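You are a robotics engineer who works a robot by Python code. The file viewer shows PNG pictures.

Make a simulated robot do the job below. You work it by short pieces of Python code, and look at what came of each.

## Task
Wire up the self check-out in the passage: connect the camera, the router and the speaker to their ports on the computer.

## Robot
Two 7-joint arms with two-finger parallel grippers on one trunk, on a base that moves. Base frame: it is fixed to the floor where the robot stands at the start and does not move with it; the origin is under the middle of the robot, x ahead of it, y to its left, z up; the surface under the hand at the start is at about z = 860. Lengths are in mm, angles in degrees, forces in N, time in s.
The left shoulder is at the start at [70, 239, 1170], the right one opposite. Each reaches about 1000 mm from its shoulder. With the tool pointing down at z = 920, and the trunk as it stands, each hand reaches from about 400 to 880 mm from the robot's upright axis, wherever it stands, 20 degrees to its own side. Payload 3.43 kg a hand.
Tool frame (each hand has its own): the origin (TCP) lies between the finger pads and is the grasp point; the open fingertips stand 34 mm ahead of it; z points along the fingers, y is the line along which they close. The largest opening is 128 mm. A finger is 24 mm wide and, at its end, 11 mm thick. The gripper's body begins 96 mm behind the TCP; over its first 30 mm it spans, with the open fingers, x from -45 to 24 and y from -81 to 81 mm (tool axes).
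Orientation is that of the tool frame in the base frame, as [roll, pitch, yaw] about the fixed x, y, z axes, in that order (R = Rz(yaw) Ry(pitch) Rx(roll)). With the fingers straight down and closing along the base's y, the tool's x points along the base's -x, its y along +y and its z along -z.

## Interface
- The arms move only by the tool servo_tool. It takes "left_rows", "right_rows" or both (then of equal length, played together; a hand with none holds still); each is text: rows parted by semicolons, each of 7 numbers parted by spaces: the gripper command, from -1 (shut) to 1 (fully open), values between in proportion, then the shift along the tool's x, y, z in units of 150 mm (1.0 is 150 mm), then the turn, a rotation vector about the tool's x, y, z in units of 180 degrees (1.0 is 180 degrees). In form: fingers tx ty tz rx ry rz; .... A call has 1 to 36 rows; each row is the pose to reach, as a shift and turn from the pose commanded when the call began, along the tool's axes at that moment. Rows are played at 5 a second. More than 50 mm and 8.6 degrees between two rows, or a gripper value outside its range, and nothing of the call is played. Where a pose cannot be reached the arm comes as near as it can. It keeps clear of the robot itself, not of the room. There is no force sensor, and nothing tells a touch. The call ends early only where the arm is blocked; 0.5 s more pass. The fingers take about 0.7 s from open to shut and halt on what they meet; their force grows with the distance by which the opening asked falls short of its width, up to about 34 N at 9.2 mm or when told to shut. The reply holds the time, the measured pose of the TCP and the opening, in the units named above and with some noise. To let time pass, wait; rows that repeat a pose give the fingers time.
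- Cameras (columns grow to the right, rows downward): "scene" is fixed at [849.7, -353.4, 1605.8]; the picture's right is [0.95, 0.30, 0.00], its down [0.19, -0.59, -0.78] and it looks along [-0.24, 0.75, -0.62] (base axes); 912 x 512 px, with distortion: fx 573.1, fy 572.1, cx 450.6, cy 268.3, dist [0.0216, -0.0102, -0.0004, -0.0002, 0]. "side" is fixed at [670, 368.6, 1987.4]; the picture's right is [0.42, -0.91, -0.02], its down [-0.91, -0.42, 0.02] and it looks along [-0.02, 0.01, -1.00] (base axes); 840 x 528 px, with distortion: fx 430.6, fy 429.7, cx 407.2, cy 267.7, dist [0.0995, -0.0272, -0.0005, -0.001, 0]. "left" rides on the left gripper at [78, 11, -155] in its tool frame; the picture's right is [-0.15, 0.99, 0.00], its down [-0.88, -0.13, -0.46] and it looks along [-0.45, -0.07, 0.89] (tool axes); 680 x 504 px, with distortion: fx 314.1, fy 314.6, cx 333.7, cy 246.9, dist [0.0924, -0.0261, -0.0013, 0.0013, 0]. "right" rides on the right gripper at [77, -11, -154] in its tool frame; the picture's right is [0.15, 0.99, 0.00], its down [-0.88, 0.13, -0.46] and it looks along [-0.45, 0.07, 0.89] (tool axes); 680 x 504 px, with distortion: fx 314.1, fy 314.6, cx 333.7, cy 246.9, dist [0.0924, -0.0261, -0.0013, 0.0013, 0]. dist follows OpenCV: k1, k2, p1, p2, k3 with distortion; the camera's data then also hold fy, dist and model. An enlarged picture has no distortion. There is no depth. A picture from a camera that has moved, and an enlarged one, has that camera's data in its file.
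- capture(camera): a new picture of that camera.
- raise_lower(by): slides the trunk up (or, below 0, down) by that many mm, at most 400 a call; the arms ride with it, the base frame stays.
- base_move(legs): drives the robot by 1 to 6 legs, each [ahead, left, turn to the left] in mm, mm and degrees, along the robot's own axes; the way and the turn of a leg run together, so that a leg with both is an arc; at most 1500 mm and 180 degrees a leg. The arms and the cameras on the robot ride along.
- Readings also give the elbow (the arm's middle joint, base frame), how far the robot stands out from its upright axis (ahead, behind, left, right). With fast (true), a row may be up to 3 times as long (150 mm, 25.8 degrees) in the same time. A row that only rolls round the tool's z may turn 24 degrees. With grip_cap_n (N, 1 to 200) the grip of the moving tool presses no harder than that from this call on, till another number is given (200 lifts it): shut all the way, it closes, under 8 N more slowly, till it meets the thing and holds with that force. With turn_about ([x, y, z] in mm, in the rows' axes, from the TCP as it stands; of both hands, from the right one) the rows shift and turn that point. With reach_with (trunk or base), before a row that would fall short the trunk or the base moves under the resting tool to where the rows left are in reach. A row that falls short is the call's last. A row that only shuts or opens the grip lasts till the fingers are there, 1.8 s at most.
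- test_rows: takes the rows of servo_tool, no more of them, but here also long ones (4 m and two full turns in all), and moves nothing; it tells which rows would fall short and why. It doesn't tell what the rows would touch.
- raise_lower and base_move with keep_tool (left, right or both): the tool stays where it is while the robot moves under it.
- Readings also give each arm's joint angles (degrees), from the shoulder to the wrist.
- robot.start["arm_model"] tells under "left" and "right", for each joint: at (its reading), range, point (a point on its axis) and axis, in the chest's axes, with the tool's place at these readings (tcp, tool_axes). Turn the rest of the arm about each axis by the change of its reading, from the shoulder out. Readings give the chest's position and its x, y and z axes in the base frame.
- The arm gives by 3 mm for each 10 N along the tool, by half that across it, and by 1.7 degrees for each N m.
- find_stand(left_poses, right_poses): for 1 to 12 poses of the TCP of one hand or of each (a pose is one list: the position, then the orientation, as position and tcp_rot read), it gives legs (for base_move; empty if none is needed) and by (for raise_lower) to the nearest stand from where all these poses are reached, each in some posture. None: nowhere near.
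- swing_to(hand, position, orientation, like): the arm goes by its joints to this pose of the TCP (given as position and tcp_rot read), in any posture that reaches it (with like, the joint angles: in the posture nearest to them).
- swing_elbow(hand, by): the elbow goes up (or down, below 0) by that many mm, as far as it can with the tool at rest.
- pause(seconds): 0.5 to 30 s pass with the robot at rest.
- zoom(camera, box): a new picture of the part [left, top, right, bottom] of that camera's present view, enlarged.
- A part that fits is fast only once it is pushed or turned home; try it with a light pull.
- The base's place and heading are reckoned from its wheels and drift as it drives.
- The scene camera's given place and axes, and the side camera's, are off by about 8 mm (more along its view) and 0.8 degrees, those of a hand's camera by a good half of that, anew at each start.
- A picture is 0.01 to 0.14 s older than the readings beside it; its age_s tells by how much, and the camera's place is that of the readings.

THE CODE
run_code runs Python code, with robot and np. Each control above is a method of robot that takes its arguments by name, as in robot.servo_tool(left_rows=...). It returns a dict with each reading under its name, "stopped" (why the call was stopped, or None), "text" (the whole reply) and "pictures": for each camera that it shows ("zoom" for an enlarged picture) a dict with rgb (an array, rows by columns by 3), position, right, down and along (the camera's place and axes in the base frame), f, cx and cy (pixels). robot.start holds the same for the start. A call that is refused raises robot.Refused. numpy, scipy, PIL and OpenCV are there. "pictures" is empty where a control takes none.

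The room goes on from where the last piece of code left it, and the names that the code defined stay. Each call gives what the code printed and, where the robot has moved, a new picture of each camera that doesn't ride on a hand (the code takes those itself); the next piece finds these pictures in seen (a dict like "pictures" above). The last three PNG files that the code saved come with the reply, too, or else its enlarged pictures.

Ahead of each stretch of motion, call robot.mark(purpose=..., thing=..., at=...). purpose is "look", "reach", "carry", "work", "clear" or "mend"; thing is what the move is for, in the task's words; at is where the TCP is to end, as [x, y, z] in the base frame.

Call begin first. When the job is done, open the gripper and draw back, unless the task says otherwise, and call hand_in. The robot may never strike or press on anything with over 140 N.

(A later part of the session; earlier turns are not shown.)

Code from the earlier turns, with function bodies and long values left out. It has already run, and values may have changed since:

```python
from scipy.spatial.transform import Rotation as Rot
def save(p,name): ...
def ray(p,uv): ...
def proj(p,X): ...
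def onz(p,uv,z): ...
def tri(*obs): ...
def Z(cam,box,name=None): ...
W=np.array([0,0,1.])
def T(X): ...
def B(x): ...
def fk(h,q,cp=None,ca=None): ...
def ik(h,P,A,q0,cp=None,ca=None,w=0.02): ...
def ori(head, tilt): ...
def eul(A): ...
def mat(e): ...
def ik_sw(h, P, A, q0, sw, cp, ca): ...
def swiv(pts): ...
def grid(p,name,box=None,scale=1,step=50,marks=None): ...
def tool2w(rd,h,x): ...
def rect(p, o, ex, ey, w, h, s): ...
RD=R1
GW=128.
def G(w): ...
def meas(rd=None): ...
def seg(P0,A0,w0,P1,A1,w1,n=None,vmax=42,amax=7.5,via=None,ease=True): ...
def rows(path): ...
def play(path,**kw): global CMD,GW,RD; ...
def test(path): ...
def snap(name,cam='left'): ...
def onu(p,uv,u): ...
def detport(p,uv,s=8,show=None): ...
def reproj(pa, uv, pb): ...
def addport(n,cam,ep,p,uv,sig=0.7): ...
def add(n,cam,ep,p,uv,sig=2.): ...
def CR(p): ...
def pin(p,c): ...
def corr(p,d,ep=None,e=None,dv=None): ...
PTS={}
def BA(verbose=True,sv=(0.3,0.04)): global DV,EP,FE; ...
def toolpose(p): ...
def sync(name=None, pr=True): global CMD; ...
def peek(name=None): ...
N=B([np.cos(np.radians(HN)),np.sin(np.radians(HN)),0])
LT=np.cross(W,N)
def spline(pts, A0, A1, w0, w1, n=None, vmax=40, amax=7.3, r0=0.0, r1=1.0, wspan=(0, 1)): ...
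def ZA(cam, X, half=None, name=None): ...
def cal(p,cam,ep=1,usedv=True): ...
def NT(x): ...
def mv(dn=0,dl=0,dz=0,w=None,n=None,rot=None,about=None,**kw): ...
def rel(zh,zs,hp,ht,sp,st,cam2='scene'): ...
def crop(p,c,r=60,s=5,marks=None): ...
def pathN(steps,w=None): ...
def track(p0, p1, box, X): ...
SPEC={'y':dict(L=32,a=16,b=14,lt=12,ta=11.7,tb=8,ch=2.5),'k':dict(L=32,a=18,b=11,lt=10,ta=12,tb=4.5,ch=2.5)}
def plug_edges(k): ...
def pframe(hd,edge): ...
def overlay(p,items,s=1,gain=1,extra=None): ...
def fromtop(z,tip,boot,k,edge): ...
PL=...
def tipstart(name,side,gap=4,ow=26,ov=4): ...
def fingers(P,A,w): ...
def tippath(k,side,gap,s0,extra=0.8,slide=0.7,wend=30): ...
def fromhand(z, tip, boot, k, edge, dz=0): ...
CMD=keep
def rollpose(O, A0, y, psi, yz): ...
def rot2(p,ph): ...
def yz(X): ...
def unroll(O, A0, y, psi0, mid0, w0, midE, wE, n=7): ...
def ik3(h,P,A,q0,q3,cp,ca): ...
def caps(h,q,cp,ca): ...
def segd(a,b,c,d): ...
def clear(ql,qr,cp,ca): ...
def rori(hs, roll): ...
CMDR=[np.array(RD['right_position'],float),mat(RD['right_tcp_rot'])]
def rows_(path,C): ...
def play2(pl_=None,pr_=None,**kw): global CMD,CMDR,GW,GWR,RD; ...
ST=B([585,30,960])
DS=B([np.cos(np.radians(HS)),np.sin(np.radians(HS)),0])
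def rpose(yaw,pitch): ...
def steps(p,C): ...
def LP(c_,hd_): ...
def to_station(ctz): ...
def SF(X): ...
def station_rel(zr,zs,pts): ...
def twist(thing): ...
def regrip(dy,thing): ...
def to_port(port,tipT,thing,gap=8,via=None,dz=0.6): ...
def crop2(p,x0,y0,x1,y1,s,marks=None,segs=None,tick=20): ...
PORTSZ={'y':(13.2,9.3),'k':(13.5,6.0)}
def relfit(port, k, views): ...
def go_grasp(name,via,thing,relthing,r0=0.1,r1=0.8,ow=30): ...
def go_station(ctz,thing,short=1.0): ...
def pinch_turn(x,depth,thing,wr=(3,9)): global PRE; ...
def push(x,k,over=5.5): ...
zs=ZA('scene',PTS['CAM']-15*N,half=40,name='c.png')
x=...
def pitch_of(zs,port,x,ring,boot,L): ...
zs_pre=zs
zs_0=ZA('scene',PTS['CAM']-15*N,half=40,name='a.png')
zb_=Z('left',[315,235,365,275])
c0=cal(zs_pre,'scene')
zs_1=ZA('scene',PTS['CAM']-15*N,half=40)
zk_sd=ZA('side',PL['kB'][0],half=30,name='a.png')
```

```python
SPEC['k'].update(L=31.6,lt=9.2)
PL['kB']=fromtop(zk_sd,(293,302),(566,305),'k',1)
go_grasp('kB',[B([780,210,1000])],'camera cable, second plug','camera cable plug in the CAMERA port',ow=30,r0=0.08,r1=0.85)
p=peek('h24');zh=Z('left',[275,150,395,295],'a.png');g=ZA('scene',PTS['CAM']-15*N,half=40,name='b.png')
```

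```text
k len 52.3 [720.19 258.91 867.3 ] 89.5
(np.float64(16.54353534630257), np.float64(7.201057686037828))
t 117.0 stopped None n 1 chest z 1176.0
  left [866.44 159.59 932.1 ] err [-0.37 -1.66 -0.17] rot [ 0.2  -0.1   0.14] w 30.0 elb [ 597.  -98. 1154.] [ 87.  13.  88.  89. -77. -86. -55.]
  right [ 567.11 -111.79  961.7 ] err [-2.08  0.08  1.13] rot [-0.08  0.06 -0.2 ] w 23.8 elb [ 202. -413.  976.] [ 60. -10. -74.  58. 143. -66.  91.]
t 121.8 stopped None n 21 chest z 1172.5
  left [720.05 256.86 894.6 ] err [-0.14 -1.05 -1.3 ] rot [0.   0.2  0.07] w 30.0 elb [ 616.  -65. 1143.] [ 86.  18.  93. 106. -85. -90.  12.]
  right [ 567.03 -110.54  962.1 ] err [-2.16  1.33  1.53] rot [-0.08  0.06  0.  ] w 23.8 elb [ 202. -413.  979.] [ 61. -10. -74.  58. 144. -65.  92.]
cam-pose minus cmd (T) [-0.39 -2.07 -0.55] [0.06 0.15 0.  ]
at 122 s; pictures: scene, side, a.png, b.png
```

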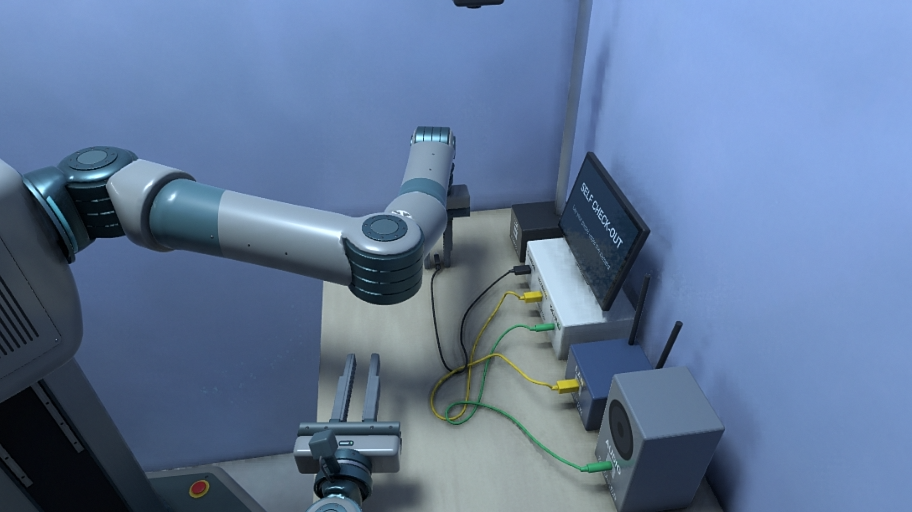

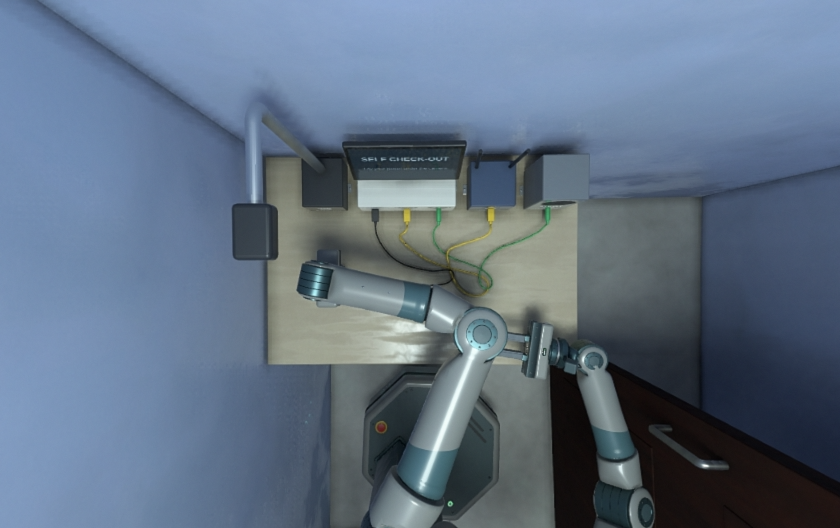

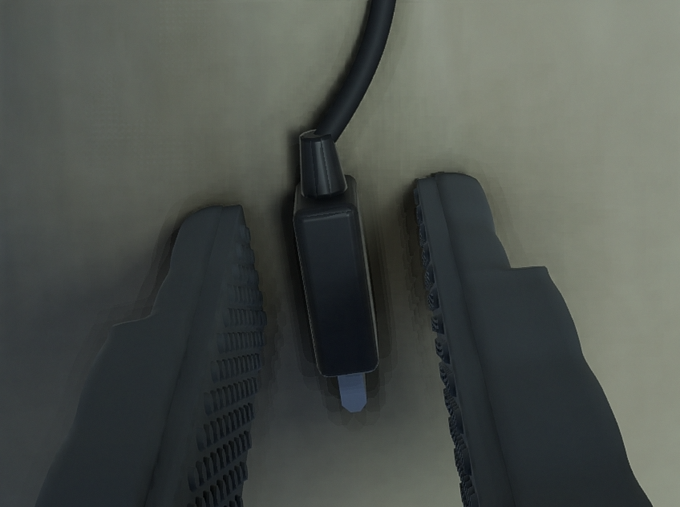

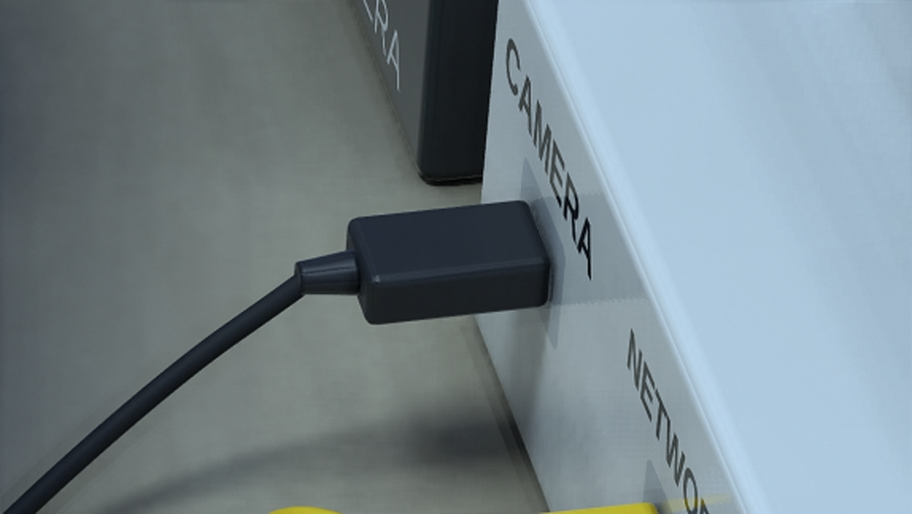

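```python
play2([(CMD[0],CMD[1],0)])
assert 8<RD['left_width']<12
go_station(27.2,'camera cable, second plug',short=1.5)
zr=Z('right',[280,170,400,260],'a.png');zl=Z('left',[280,185,400,275],'b.png');zs=ZA('scene',ST+DS*20,half=45,name='c.png')
```

```text
t 122.4 stopped None n 1 chest z 1172.5
  left [720.13 257.05 894.2 ] err [-0.05 -0.86 -1.7 ] rot [-0.1   0.3   0.07] w 9.9 elb [ 613.  -61. 1138.] [ 86.  18.  93. 106. -85. -90.  12.]
  right [ 567.03 -110.54  962.1 ] err [-2.16  1.33  1.53] rot [-0.15  0.13 -0.  ] w 23.8 elb [ 202. -413.  979.] [ 61. -10. -74.  58. 144. -65.  92.]
31 (np.float64(14.476067230352928), np.float64(7.959636224235236))
Traceback (most recent call last):
  File "code79", line 4, in <module>
    go_station(27.2,'camera cable, second plug',short=1.5)
    ~~~~~~~~~~^^^^^^^^^^^^^^^^^^^^^^^^^^^^^^^^^^^^^^^^^^^^
  File "code63", line 11, in go_station
    t=robot.test_rows(left_rows=rows_(pp,CMD),right_rows=rows_(pr_,CMDR))['text'];assert t=='every row is in reach',t
                                                                                         ^^^^^^^^^^^^^^^^^^^^^^^^^^
AssertionError: left hand would fall short: row 26, 27, 28, 29, 30, 31 (row 26: joint 6, 7 at its end (1 is at the shoulder); short by 1.0 mm and 24.0 degrees; another posture of the arm reaches the last pose; with reach_with the robot looks for a place from which the rows are in reach)
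at 122 s; pictures: scene, side
```

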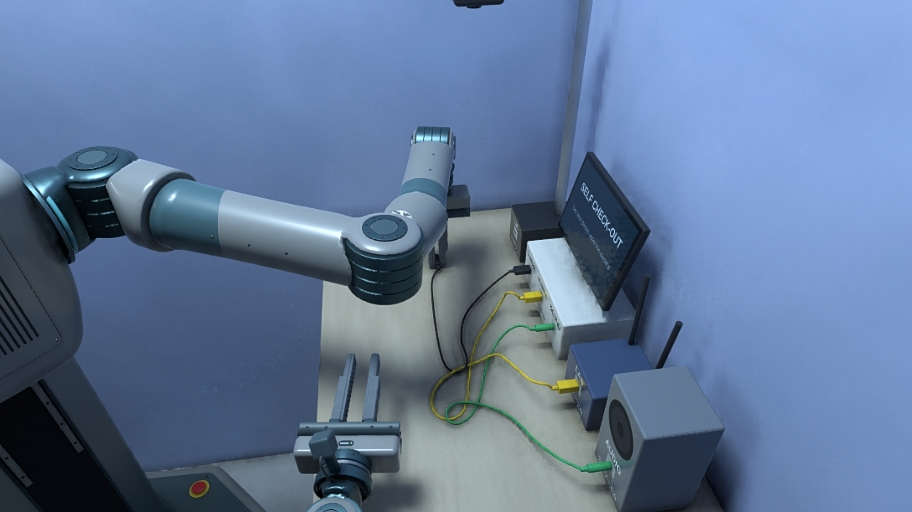

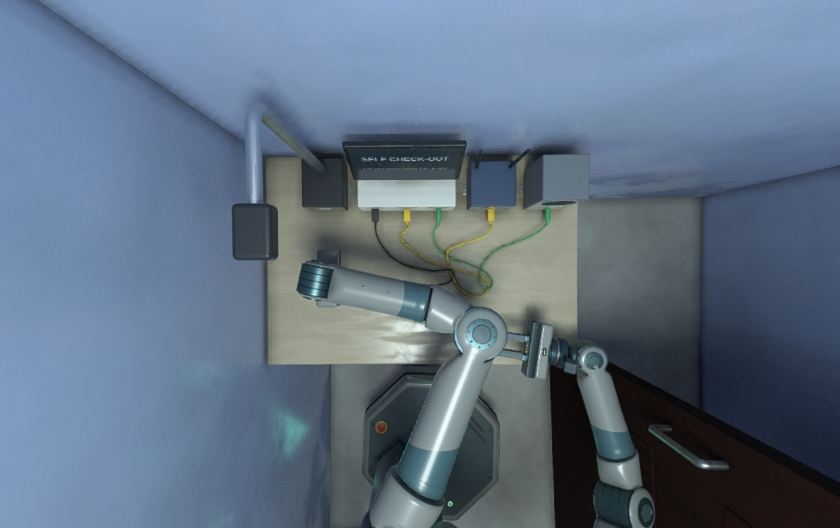

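```python
def rows_(path,C):
    P0,A0=C;L=[];prev=np.zeros(3)
    for P,A,w in path:
        t=A0.T@(P-P0)/150;rv=Rot.from_matrix(A0.T@A).as_rotvec();n=np.linalg.norm(rv)
        if n>2:
            alt=rv*(1-2*np.pi/n)
            if np.linalg.norm(alt-prev)<np.linalg.norm(rv-prev): rv=alt
        prev=rv;L.append(' '.join('%.6f'%x for x in [G(w),*t,*(rv/np.pi)]))
    return '; '.join(L)
go_station(27.2,'camera cable, second plug',short=1.5)
zr=Z('right',[280,170,400,260],'a.png');zl=Z('left',[280,185,400,275],'b.png');zs=ZA('scene',ST+DS*20,half=45,name='c.png')
```

```text
31 (np.float64(14.476067230352928), np.float64(7.959636224235236))
t 129.0 stopped None n 31 chest z 1171.9
  left [585.81  30.49 986.5 ] err [ 0.68 -0.5  -0.7 ] rot [-0.21 -0.07 -0.2 ] w 9.9 elb [ 421. -265. 1216.] [  96.  -19.   86.  134.  -98.  -91. -166.]
  right [578.47 -22.85 959.7 ] err [-2.46  1.31  0.5 ] rot [ 0.  -0.  -0.2] w 23.8 elb [ 221. -361.  969.] [ 58. -17. -75.  58. 140. -59.  93.]
at 129 s; pictures: scene, side, a.png, b.png, c.png
```

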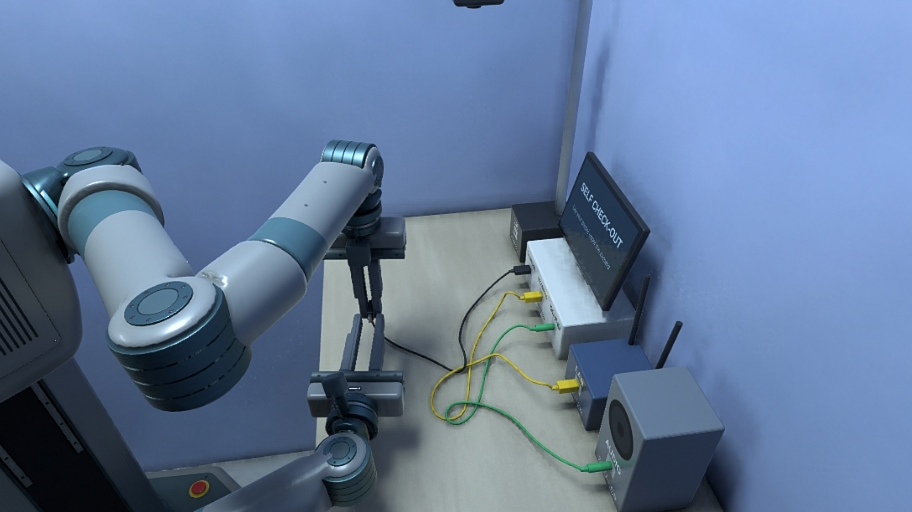

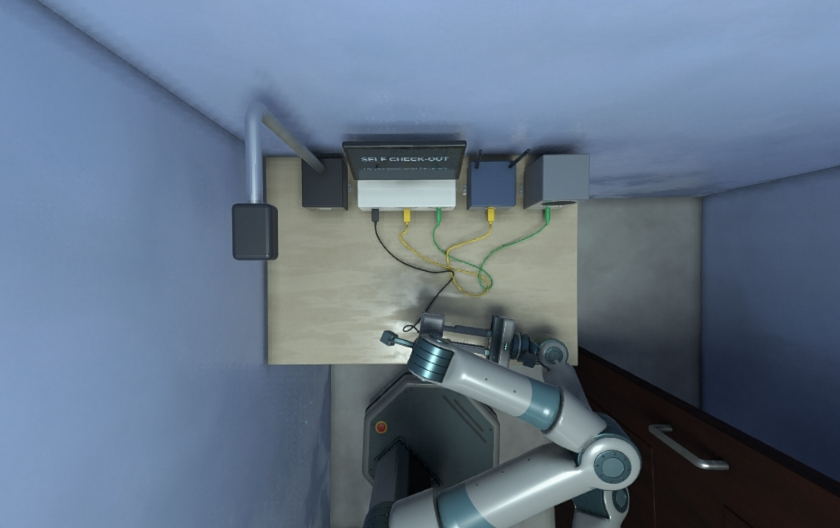

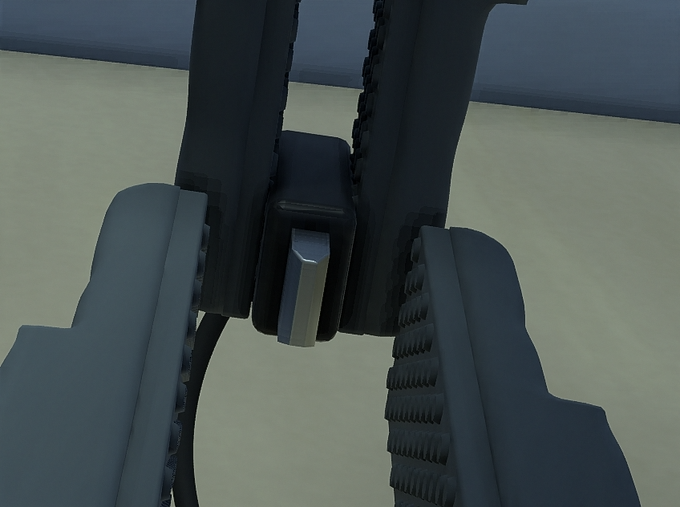

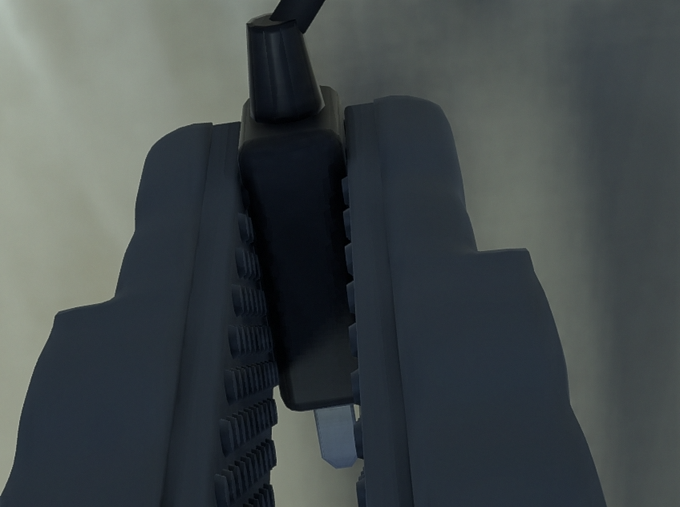

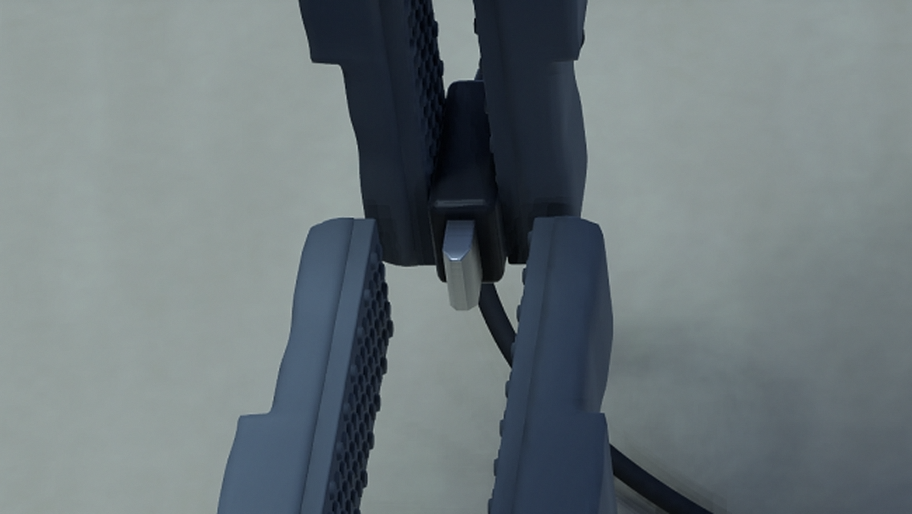

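```python
x=station_rel(zr,zs,[('r1',(208,194),(376,220)),('r2',(422,226),(534,218)),('tf',(308,262),(458,259)),('tb',(297,347),(462,309)),('root',(311,231),(461,221))])
save(np.hstack([crop2(zr,250,200,370,360,4),crop2(zs,400,180,520,340,4)]),'a.png')
```

```text
r1 [ 22.51 -10.88  10.43] [0.46, 0.46]
r2 [22.47 14.28 10.56] [0.56, 0.56]
tf [26.01  1.86  5.24] [0.27, 0.27]
tb [27.03  1.93 -5.  ] [0.58, 0.58]
root [18.58  1.83  6.39] [0.5, 0.5]
tongue front centre minus right fingertip centre [4.03 0.2  1.32]
at 129 s; pictures: a.png
```

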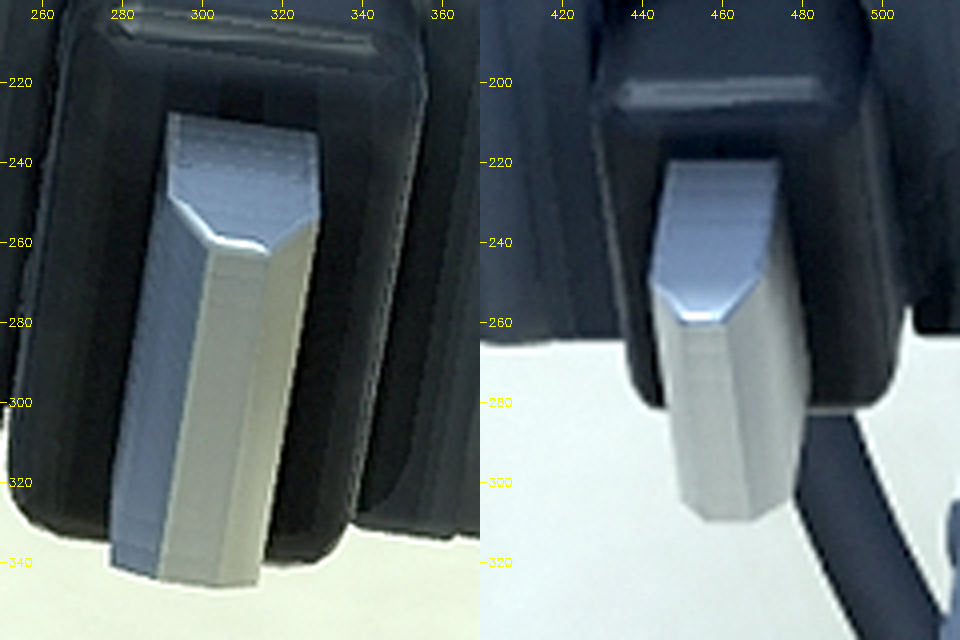

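```python
pinch_turn(x,7.0,'camera cable plug',wr=(0.5,6))
zr=Z('right',[280,170,400,260],'a.png');zl=Z('left',[280,165,400,280],'b.png');zs=ZA('scene',ST+DS*20,half=45,name='c.png')
```

```text
t 129.8 stopped None n 2 chest z 1171.9
  left [587.53  31.57 987.4 ] err [2.39 0.58 0.2 ] rot [-0.1   0.01 -0.2 ] w 9.9 elb [ 421. -263. 1214.] [  96.  -19.   86.  134.  -98.  -91. -166.]
  right [578.47 -21.64 960.3 ] err [-3.06 -0.39 -0.22] rot [-0.03  0.09 -0.3 ] w 3.4 elb [ 222. -365.  967.] [ 58. -17. -75.  58. 140. -59.  93.]
t 131.6 stopped None n 5 chest z 1173.0
  left [586.07  30.81 986.2 ] err [ 0.93 -0.18 -1.  ] rot [ 0.01  0.1  -0.1 ] w 29.9 elb [ 424. -266. 1216.] [  96.  -19.   86.  134.  -98.  -91. -166.]
  right [579.4  -19.86 961.9 ] err [-2.13  1.38  1.38] rot [ 0.1  -0.01  0.1 ] w 3.4 elb [ 217. -339.  947.] [ 53. -19. -66.  58. 127. -64.   8.]
at 132 s; pictures: scene, side, a.png, b.png, c.png
```

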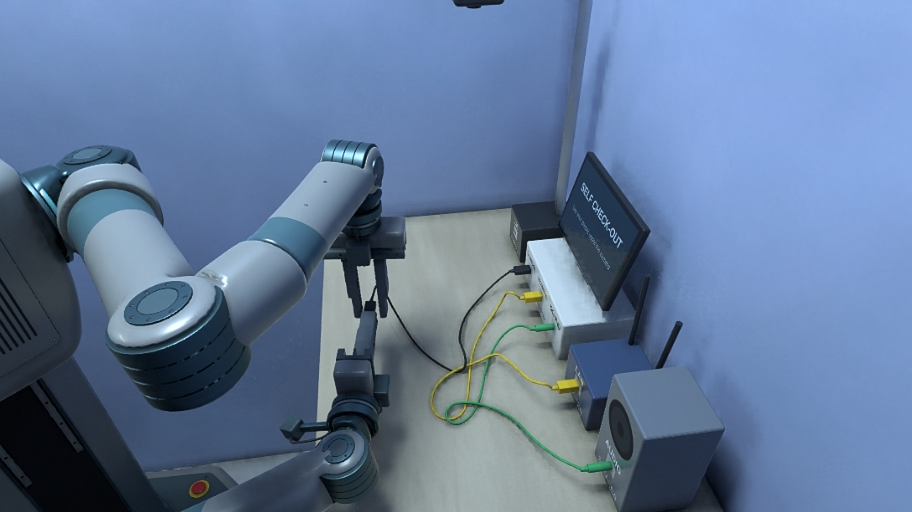

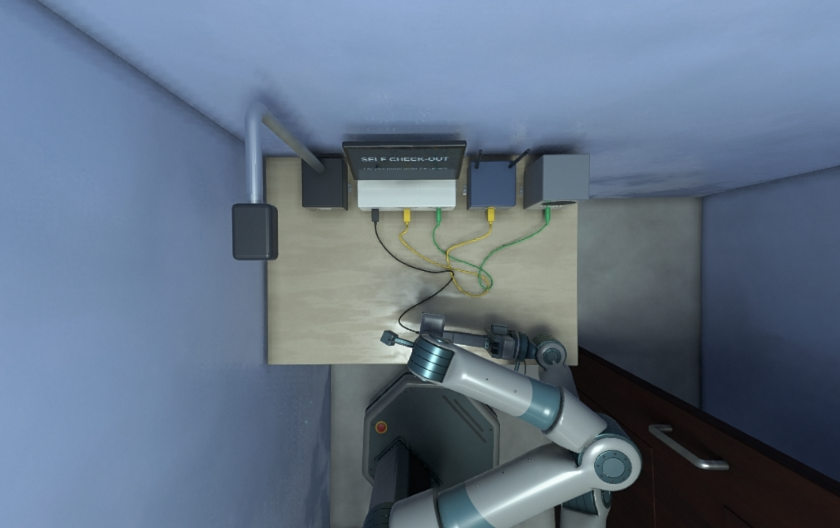

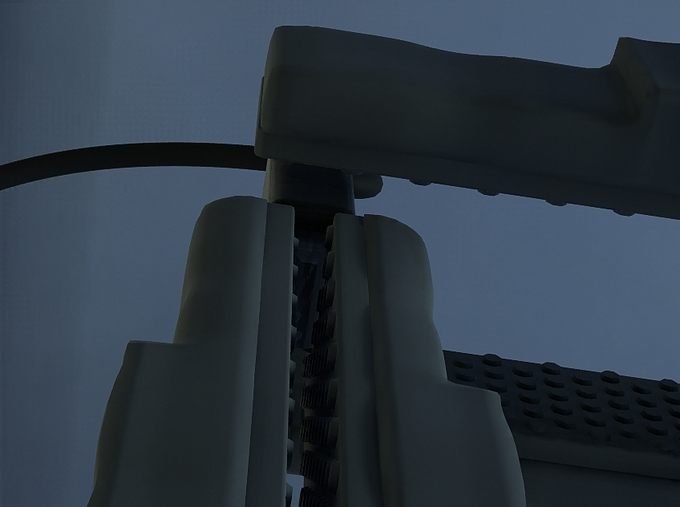

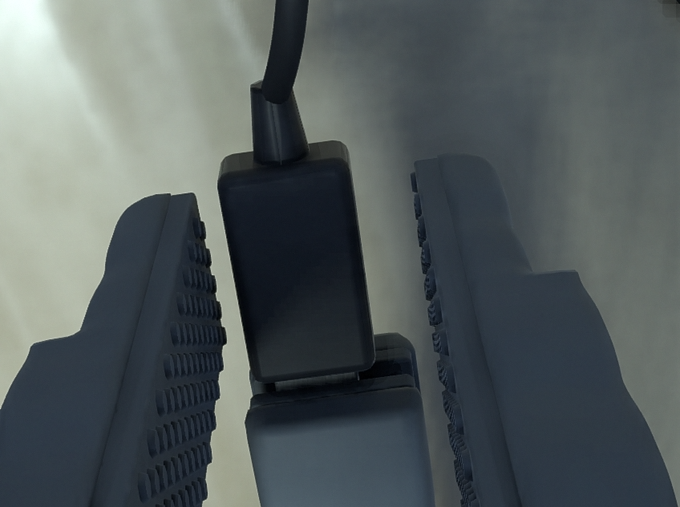

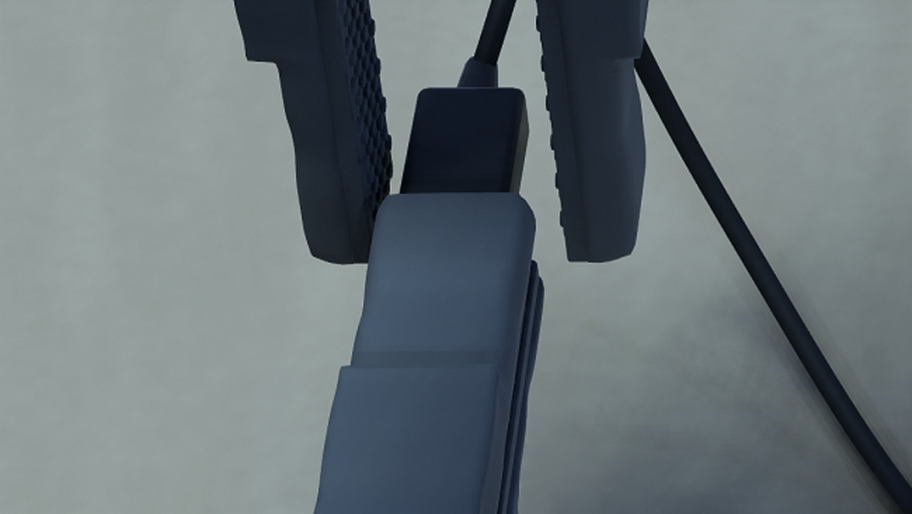

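```python
import inspect
print(CMD, CMDR, GW)
print(SPEC)
print({k:T(v).round(1) for k,v in PTS.items()})
p=Z('left',[230,170,450,335],'l_now.png')
```

```text
[array([518.18, 273.57, 987.2 ]), array([[-0.29,  0.96,  0.  ],
       [ 0.96,  0.29, -0.  ],
       [-0.  ,  0.  , -1.  ]])] [array([536.81, 224.64, 960.52]), array([[-0.96,  0.  , -0.29],
       [-0.29,  0.  ,  0.96],
       [ 0.  ,  1.  , -0.  ]])] 30
{'y': {'L': 32, 'a': 16, 'b': 14, 'lt': 13.3, 'ta': 11.7, 'tb': 8, 'ch': 2.0, 'ea': 0.6, 'eb': 2.2}, 'k': {'L': 31.6, 'a': 18, 'b': 11, 'lt': 9.2, 'ta': 12, 'tb': 4.5, 'ch': 1.8, 'ea': 0.7, 'eb': 1.3}}
{'AUD': array([ 893.4, -268.5,  905.9]), 'CAM': array([891.1, 161.2, 905.1]), 'LAN': array([ 892.6, -128.5,  905.5]), 'NET': array([891.3,  81.3, 905.3]), 'SND': array([891.7,   1.2, 905.4]), 'USB': array([890.6, 286.2, 904.8]), 'gAb': array([649.3, 315.4, 864.8]), 'gAt': array([669.8, 367. , 865.5]), 'gBb': array([612.6, 329.7, 865.2]), 'gBt': array([633.2, 381.6, 865.4]), 'kAc': array([768.1, 256.7, 875.9]), 'kBc': array([728.1, 260.4, 875.9]), 'yAc': array([841.9, 124.6, 873.8]), 'yBc': array([804.6, 139.8, 874.2]), 's_l1': array([577.1,  16.4, 954.2]), 's_l2': array([591.5,  15.2, 953.6]), 's_r1': array([555.5, -75.9, 972.6]), 's_r2': array([582. , -78.6, 972. ]), 's_tb': array([582.2,  -1.1, 955.4]), 's_tf': array([582.5,   0.6, 964.6])}
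at 132 s; pictures: l_now.png
```

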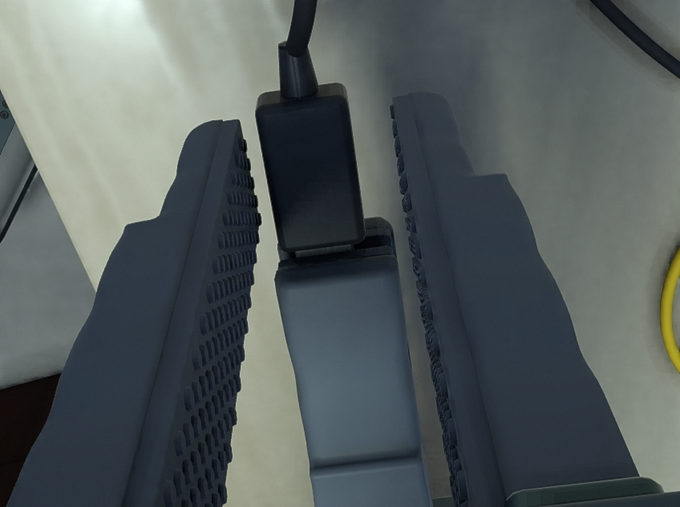

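```python
regrip(-2.4,'camera cable, second plug')
print(RD['left_width'])
p=Z('left',[230,170,450,335],'l_now.png')
```

```text
t 132.3 stopped None n 2 chest z 1173.0
  left [584.73  30.77 986.2 ] err [ 1.97 -0.55 -1.  ] rot [ 0.03  0.2  -0.  ] w 17.1 elb [ 424. -266. 1216.] [  96.  -20.   86.  134.  -98.  -91. -166.]
  right [579.35 -19.73 962.2 ] err [-2.18  1.51  1.68] rot [ 0.18 -0.13  0.2 ] w 3.4 elb [ 214. -336.  948.] [ 53. -19. -66.  58. 127. -64.   8.]
17.1
at 132 s; pictures: scene, side, l_now.png
```

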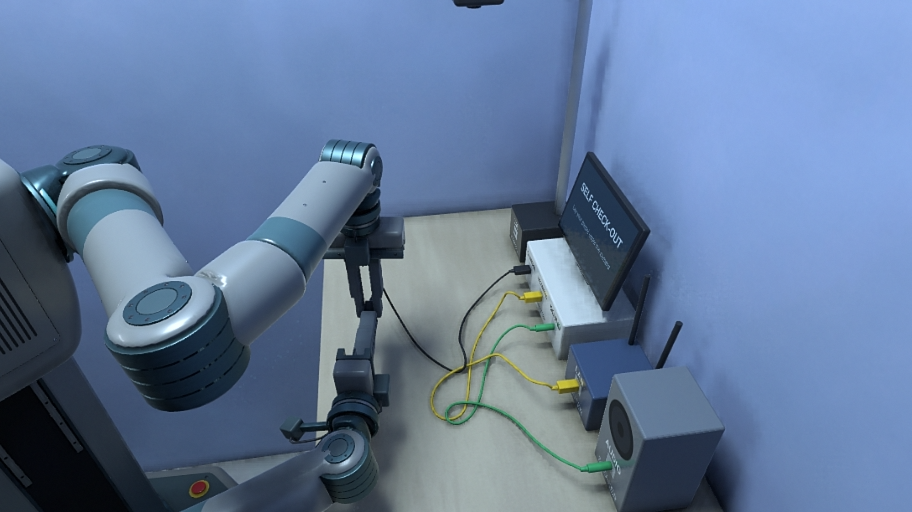

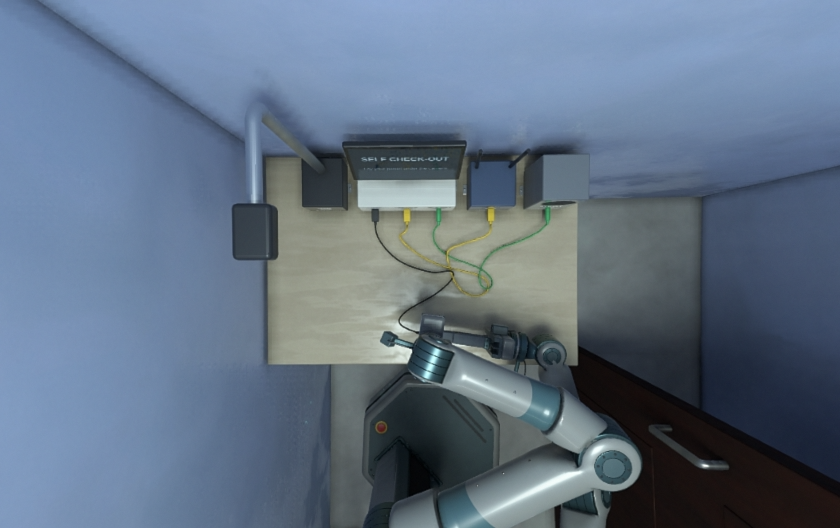

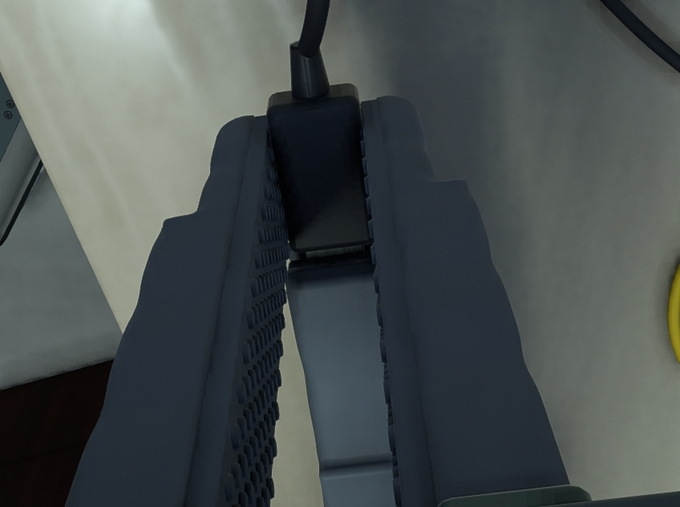

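```python
z1=Z('side',[350,190,560,345],'cab_side.png')
z2=Z('scene',[370,250,620,440],'cab_scene.png')
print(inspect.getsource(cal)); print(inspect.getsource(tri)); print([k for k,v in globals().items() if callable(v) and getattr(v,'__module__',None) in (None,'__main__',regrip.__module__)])
```

```text
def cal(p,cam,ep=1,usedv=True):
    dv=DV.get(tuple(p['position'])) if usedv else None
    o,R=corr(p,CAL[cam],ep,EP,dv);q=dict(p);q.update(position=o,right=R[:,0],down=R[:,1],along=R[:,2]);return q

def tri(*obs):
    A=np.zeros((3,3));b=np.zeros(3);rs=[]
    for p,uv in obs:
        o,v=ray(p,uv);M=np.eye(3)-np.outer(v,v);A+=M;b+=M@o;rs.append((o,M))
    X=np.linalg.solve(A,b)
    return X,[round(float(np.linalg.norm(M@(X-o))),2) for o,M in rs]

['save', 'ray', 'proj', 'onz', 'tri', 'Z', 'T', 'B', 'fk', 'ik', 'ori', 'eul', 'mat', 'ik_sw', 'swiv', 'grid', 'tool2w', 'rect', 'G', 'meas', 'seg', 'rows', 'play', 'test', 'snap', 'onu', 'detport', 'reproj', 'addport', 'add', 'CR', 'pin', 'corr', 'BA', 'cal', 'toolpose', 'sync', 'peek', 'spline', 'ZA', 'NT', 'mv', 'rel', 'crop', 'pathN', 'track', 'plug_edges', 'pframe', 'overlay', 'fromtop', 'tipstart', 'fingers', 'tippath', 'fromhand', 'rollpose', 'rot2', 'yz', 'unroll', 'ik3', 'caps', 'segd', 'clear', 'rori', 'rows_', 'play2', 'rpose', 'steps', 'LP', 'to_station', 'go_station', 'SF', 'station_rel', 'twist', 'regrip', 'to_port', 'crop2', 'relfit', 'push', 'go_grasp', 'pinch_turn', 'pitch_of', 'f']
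at 132 s; pictures: cab_side.png, cab_scene.png
```

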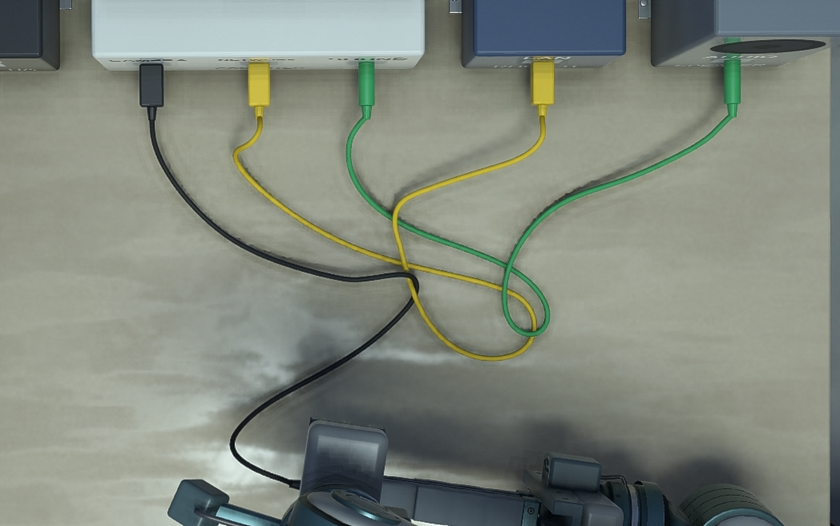

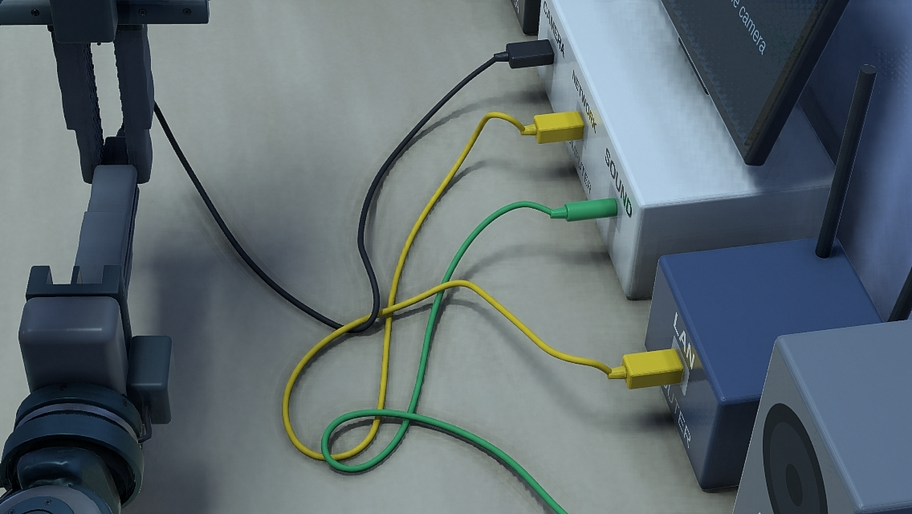

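```python
am=robot.start['arm_model']['left'];print(am)
c=cal(seen['scene'],'scene');s=cal(seen['side'],'side')
X,r=tri((c,(349,143)),(s,(430,358)));print('wrist top',T(X),r)
```

```text
{'at': [111.71, 0.18, 62.53, 91.67, -114.66, -114.63, -102.67], 'range': [[-66.0, 170.0], [-23.0, 147.0], [-147.0, 147.0], [2.0, 144.0], [-164.0, 164.0], [-115.0, 115.0], [-172.0, 172.0]], 'point': [[64.9, 161.6, 0.9], [64.9, 237.8, 1.0], [184.1, 238.1, 49.0], [456.5, 267.8, 175.2], [464.8, 364.2, 232.7], [418.6, 567.1, 328.1], [419.0, 567.2, 273.1]], 'axis': [[0.0, -1.0, -0.0014], [-0.374, -0.0013, 0.9274], [-0.9274, -0.0026, -0.374], [-0.3305, -0.4624, 0.8228], [0.2021, -0.8862, -0.4169], [0.9757, 0.2188, 0.0077], [-0.0075, -0.0019, 1.0]], 'slides': [False, False, False, False, False, False, False], 'tcp': [420.3, 567.5, 92.1], 'tool_axes': [[-1.0, 0.0005, -0.0075], [0.0005, 1.0, 0.0019], [0.0075, 0.0019, -1.0]]}
wrist top [ 589.     32.42 1254.77] [4.85, 4.85]
at 132 s; pictures: none, as the robot has not moved
```

```python
assert 15<RD['left_width']<19
to_port('USB',(-26,0,27.2),'camera cable plug to the USB port of the camera',gap=6,via=[CMD[0]+B([90,60,15]),B([770,286,965])])
zh=Z('left',[300,205,390,290],'zh.png')
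zs=ZA('scene',PTS['USB']-15*N,half=40,name='zs.png')
zc=Z('side',[300,170,560,333],'cab_side.png')
```

```text
(np.float64(25.520551685200047), np.float64(7.517188693659303)) (np.float64(13.999999999999991), np.float64(7.500000000000009))
t 137.5 stopped None n 22 chest z 1173.3
  left [859.06 285.93 930.9 ] err [ 0.41 -0.07 -1.67] rot [-0.  -0.   0.1] w 17.1 elb [ 643.   22. 1169.] [ 89.  30.  90.  74. -89. -90. -57.]
  right [ 566.04 -108.87  961.5 ] err [-2.97  1.5   0.98] rot [-0.18  0.08 -0.1 ] w 24.5 elb [ 197. -412.  974.] [ 60. -10. -73.  59. 143. -66.  92.]
at 138 s; pictures: scene, side, zh.png, zs.png, cab_side.png
```

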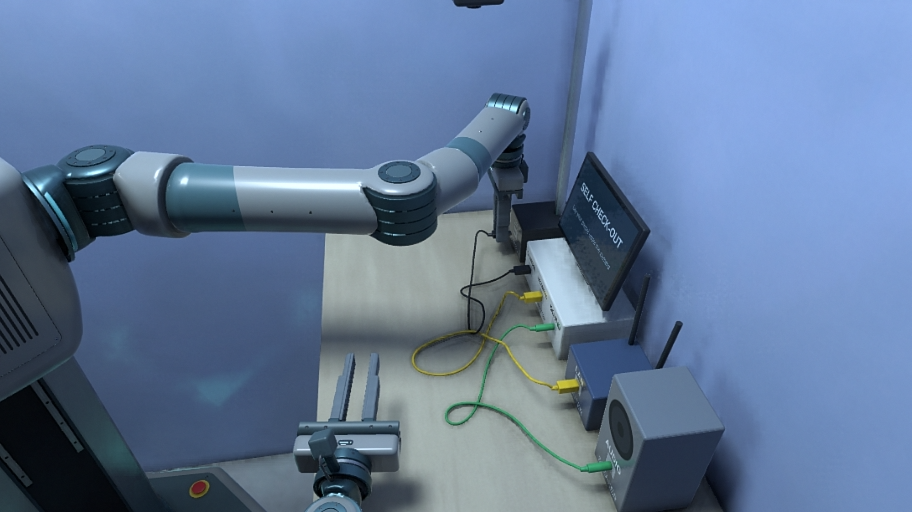

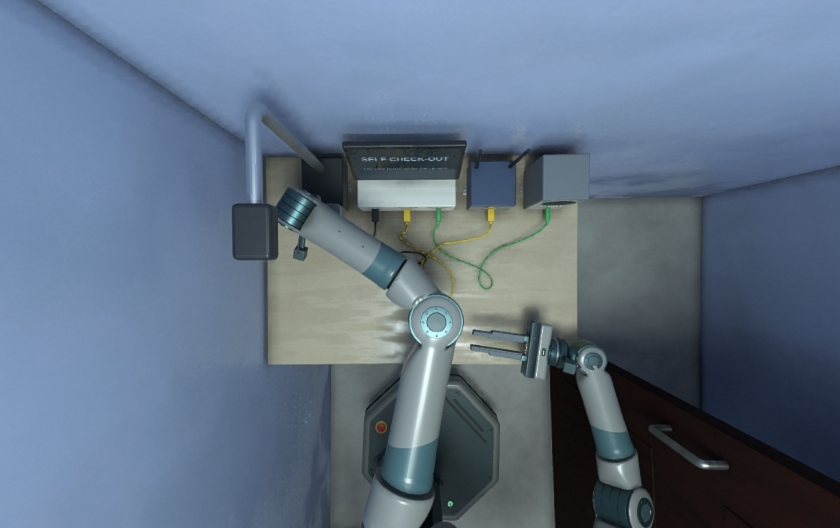

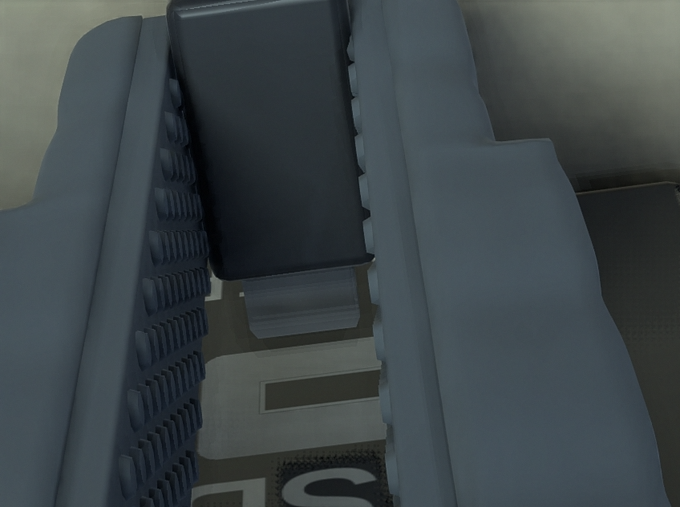

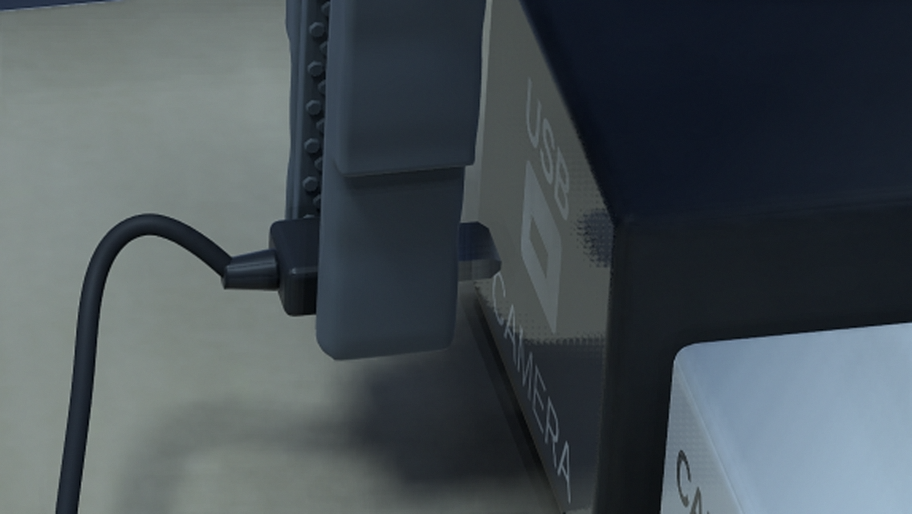

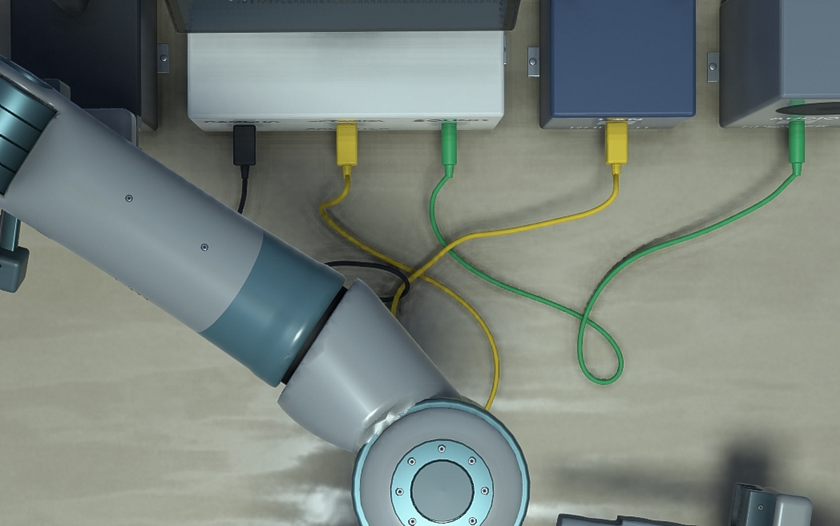

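```python
print(PORTSZ)
from PIL import Image, ImageDraw
def crop3(p,x0,y0,x1,y1,s,name,gain=2.2):
    a=p['rgb'][y0:y1,x0:x1].astype(np.float32)
    lo,hi=np.percentile(a,1),np.percentile(a,99.5);a=np.clip((a-lo)/(hi-lo),0,1)*255
    im=Image.fromarray(a.astype(np.uint8)).resize(((x1-x0)*s,(y1-y0)*s),Image.BICUBIC);d=ImageDraw.Draw(im)
    for x in range((x0//10+1)*10,x1,10):
        d.line([((x-x0+.5)*s,0),((x-x0+.5)*s,6)],fill='yellow');d.text(((x-x0)*s-6,8),str(x),fill='yellow')
    for y in range((y0//10+1)*10,y1,10):
        d.line([(0,(y-y0+.5)*s),(6,(y-y0+.5)*s)],fill='yellow');d.text((8,(y-y0)*s-3),str(y),fill='yellow')
    im.save(name)
crop3(zh,220,260,400,430,5,'ch.png')
crop3(zs,440,190,580,310,7,'cs.png')
zr=ZA('right',PTS['USB']-8*N,half=40,name='zr.png')
```

```text
{'y': (13.2, 9.3), 'k': (13.5, 6.0)}
at 138 s; pictures: ch.png, cs.png, zr.png
```

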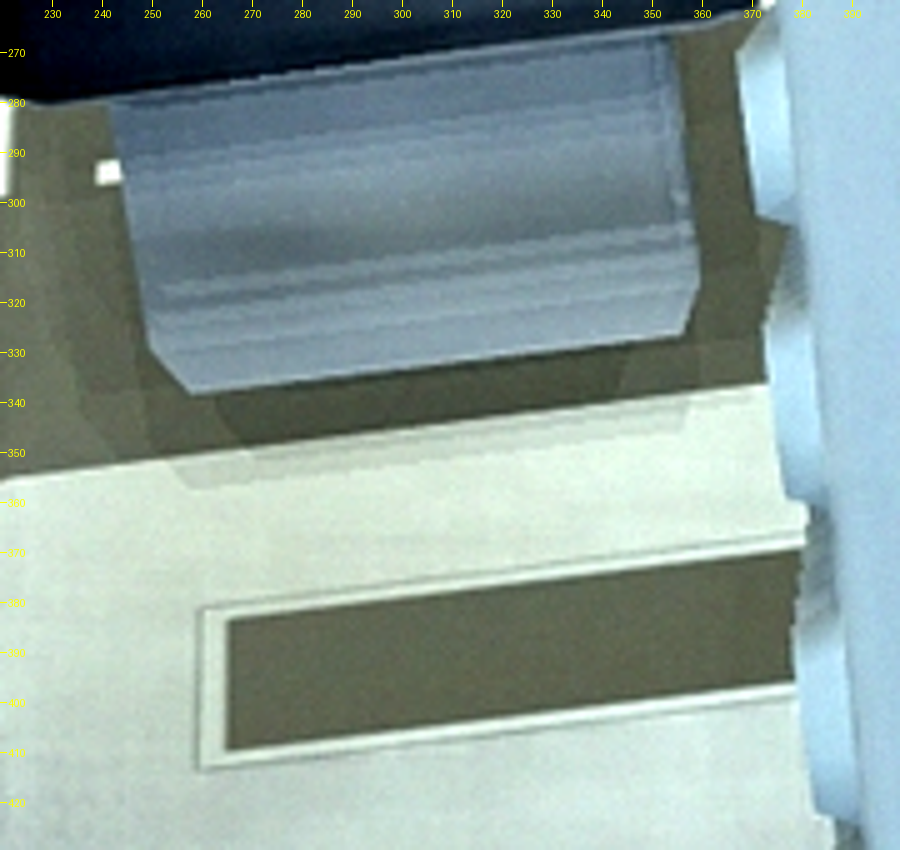

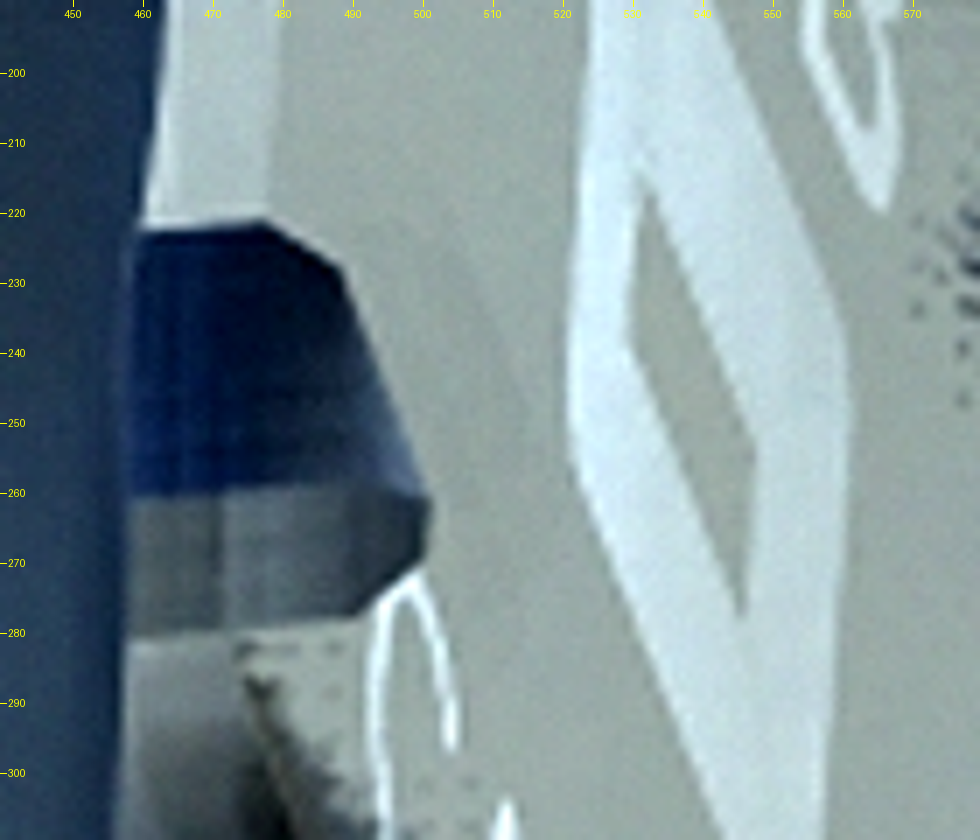

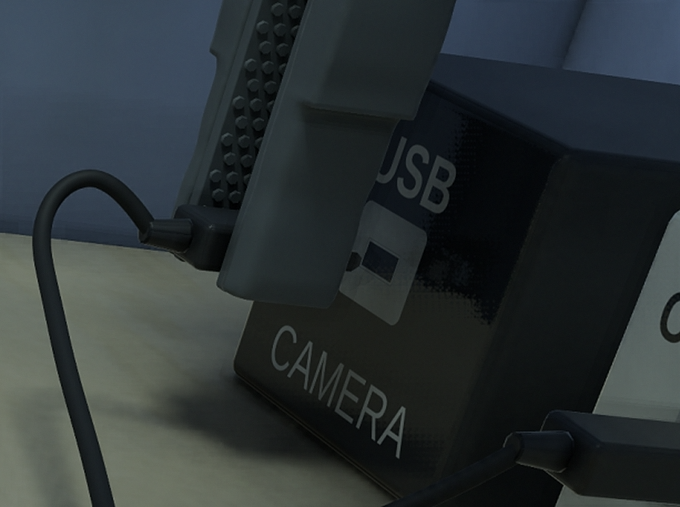

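```python
for p,cam in ((zh,'left'),(zs,'scene')):
    c=cal(p,cam)
    print(cam,{k:proj(c,PTS['USB']+LT*(13.5/2 if k[1]=='f' else -13.5/2)+W*(3 if k[0]=='t' else -3)).round(1) for k in ('tn','tf','bn','bf')})
x=relfit('USB','k',[(zh,'left',{'bn':(265,383.3),'tn':(264.6,409.5)},{'tn':(249.3,329),'tf':(359,316.3)}),
 (zs,'scene',{'tf':(532,214.5),'tn':(548,253),'bn':(546,279),'bf':(529.5,239.5)},{'tf':(477.5,221.5),'tn':(491.5,258.5),'bn':(490,277.5)})])
crop3(zs,200,200,340,330,6,'cb.png')
```

```text
left {'tn': array([276.3, 410.7]), 'tf': array([397.6, 395.6]), 'bn': array([276.4, 382.7]), 'bf': array([394.7, 367.8])}
scene {'tn': array([549.1, 253.1]), 'tf': array([532.1, 211.6]), 'bn': array([547. , 279.8]), 'bf': array([530. , 238.2])}
chamfer ring minus port (N,L,Z) [-10.65  -0.91   1.09] res mm [-0.06 -0.    0.02 -0.17 -0.04 -0.1   0.1  -0.09  0.09  0.11]
at 138 s; pictures: cb.png
```

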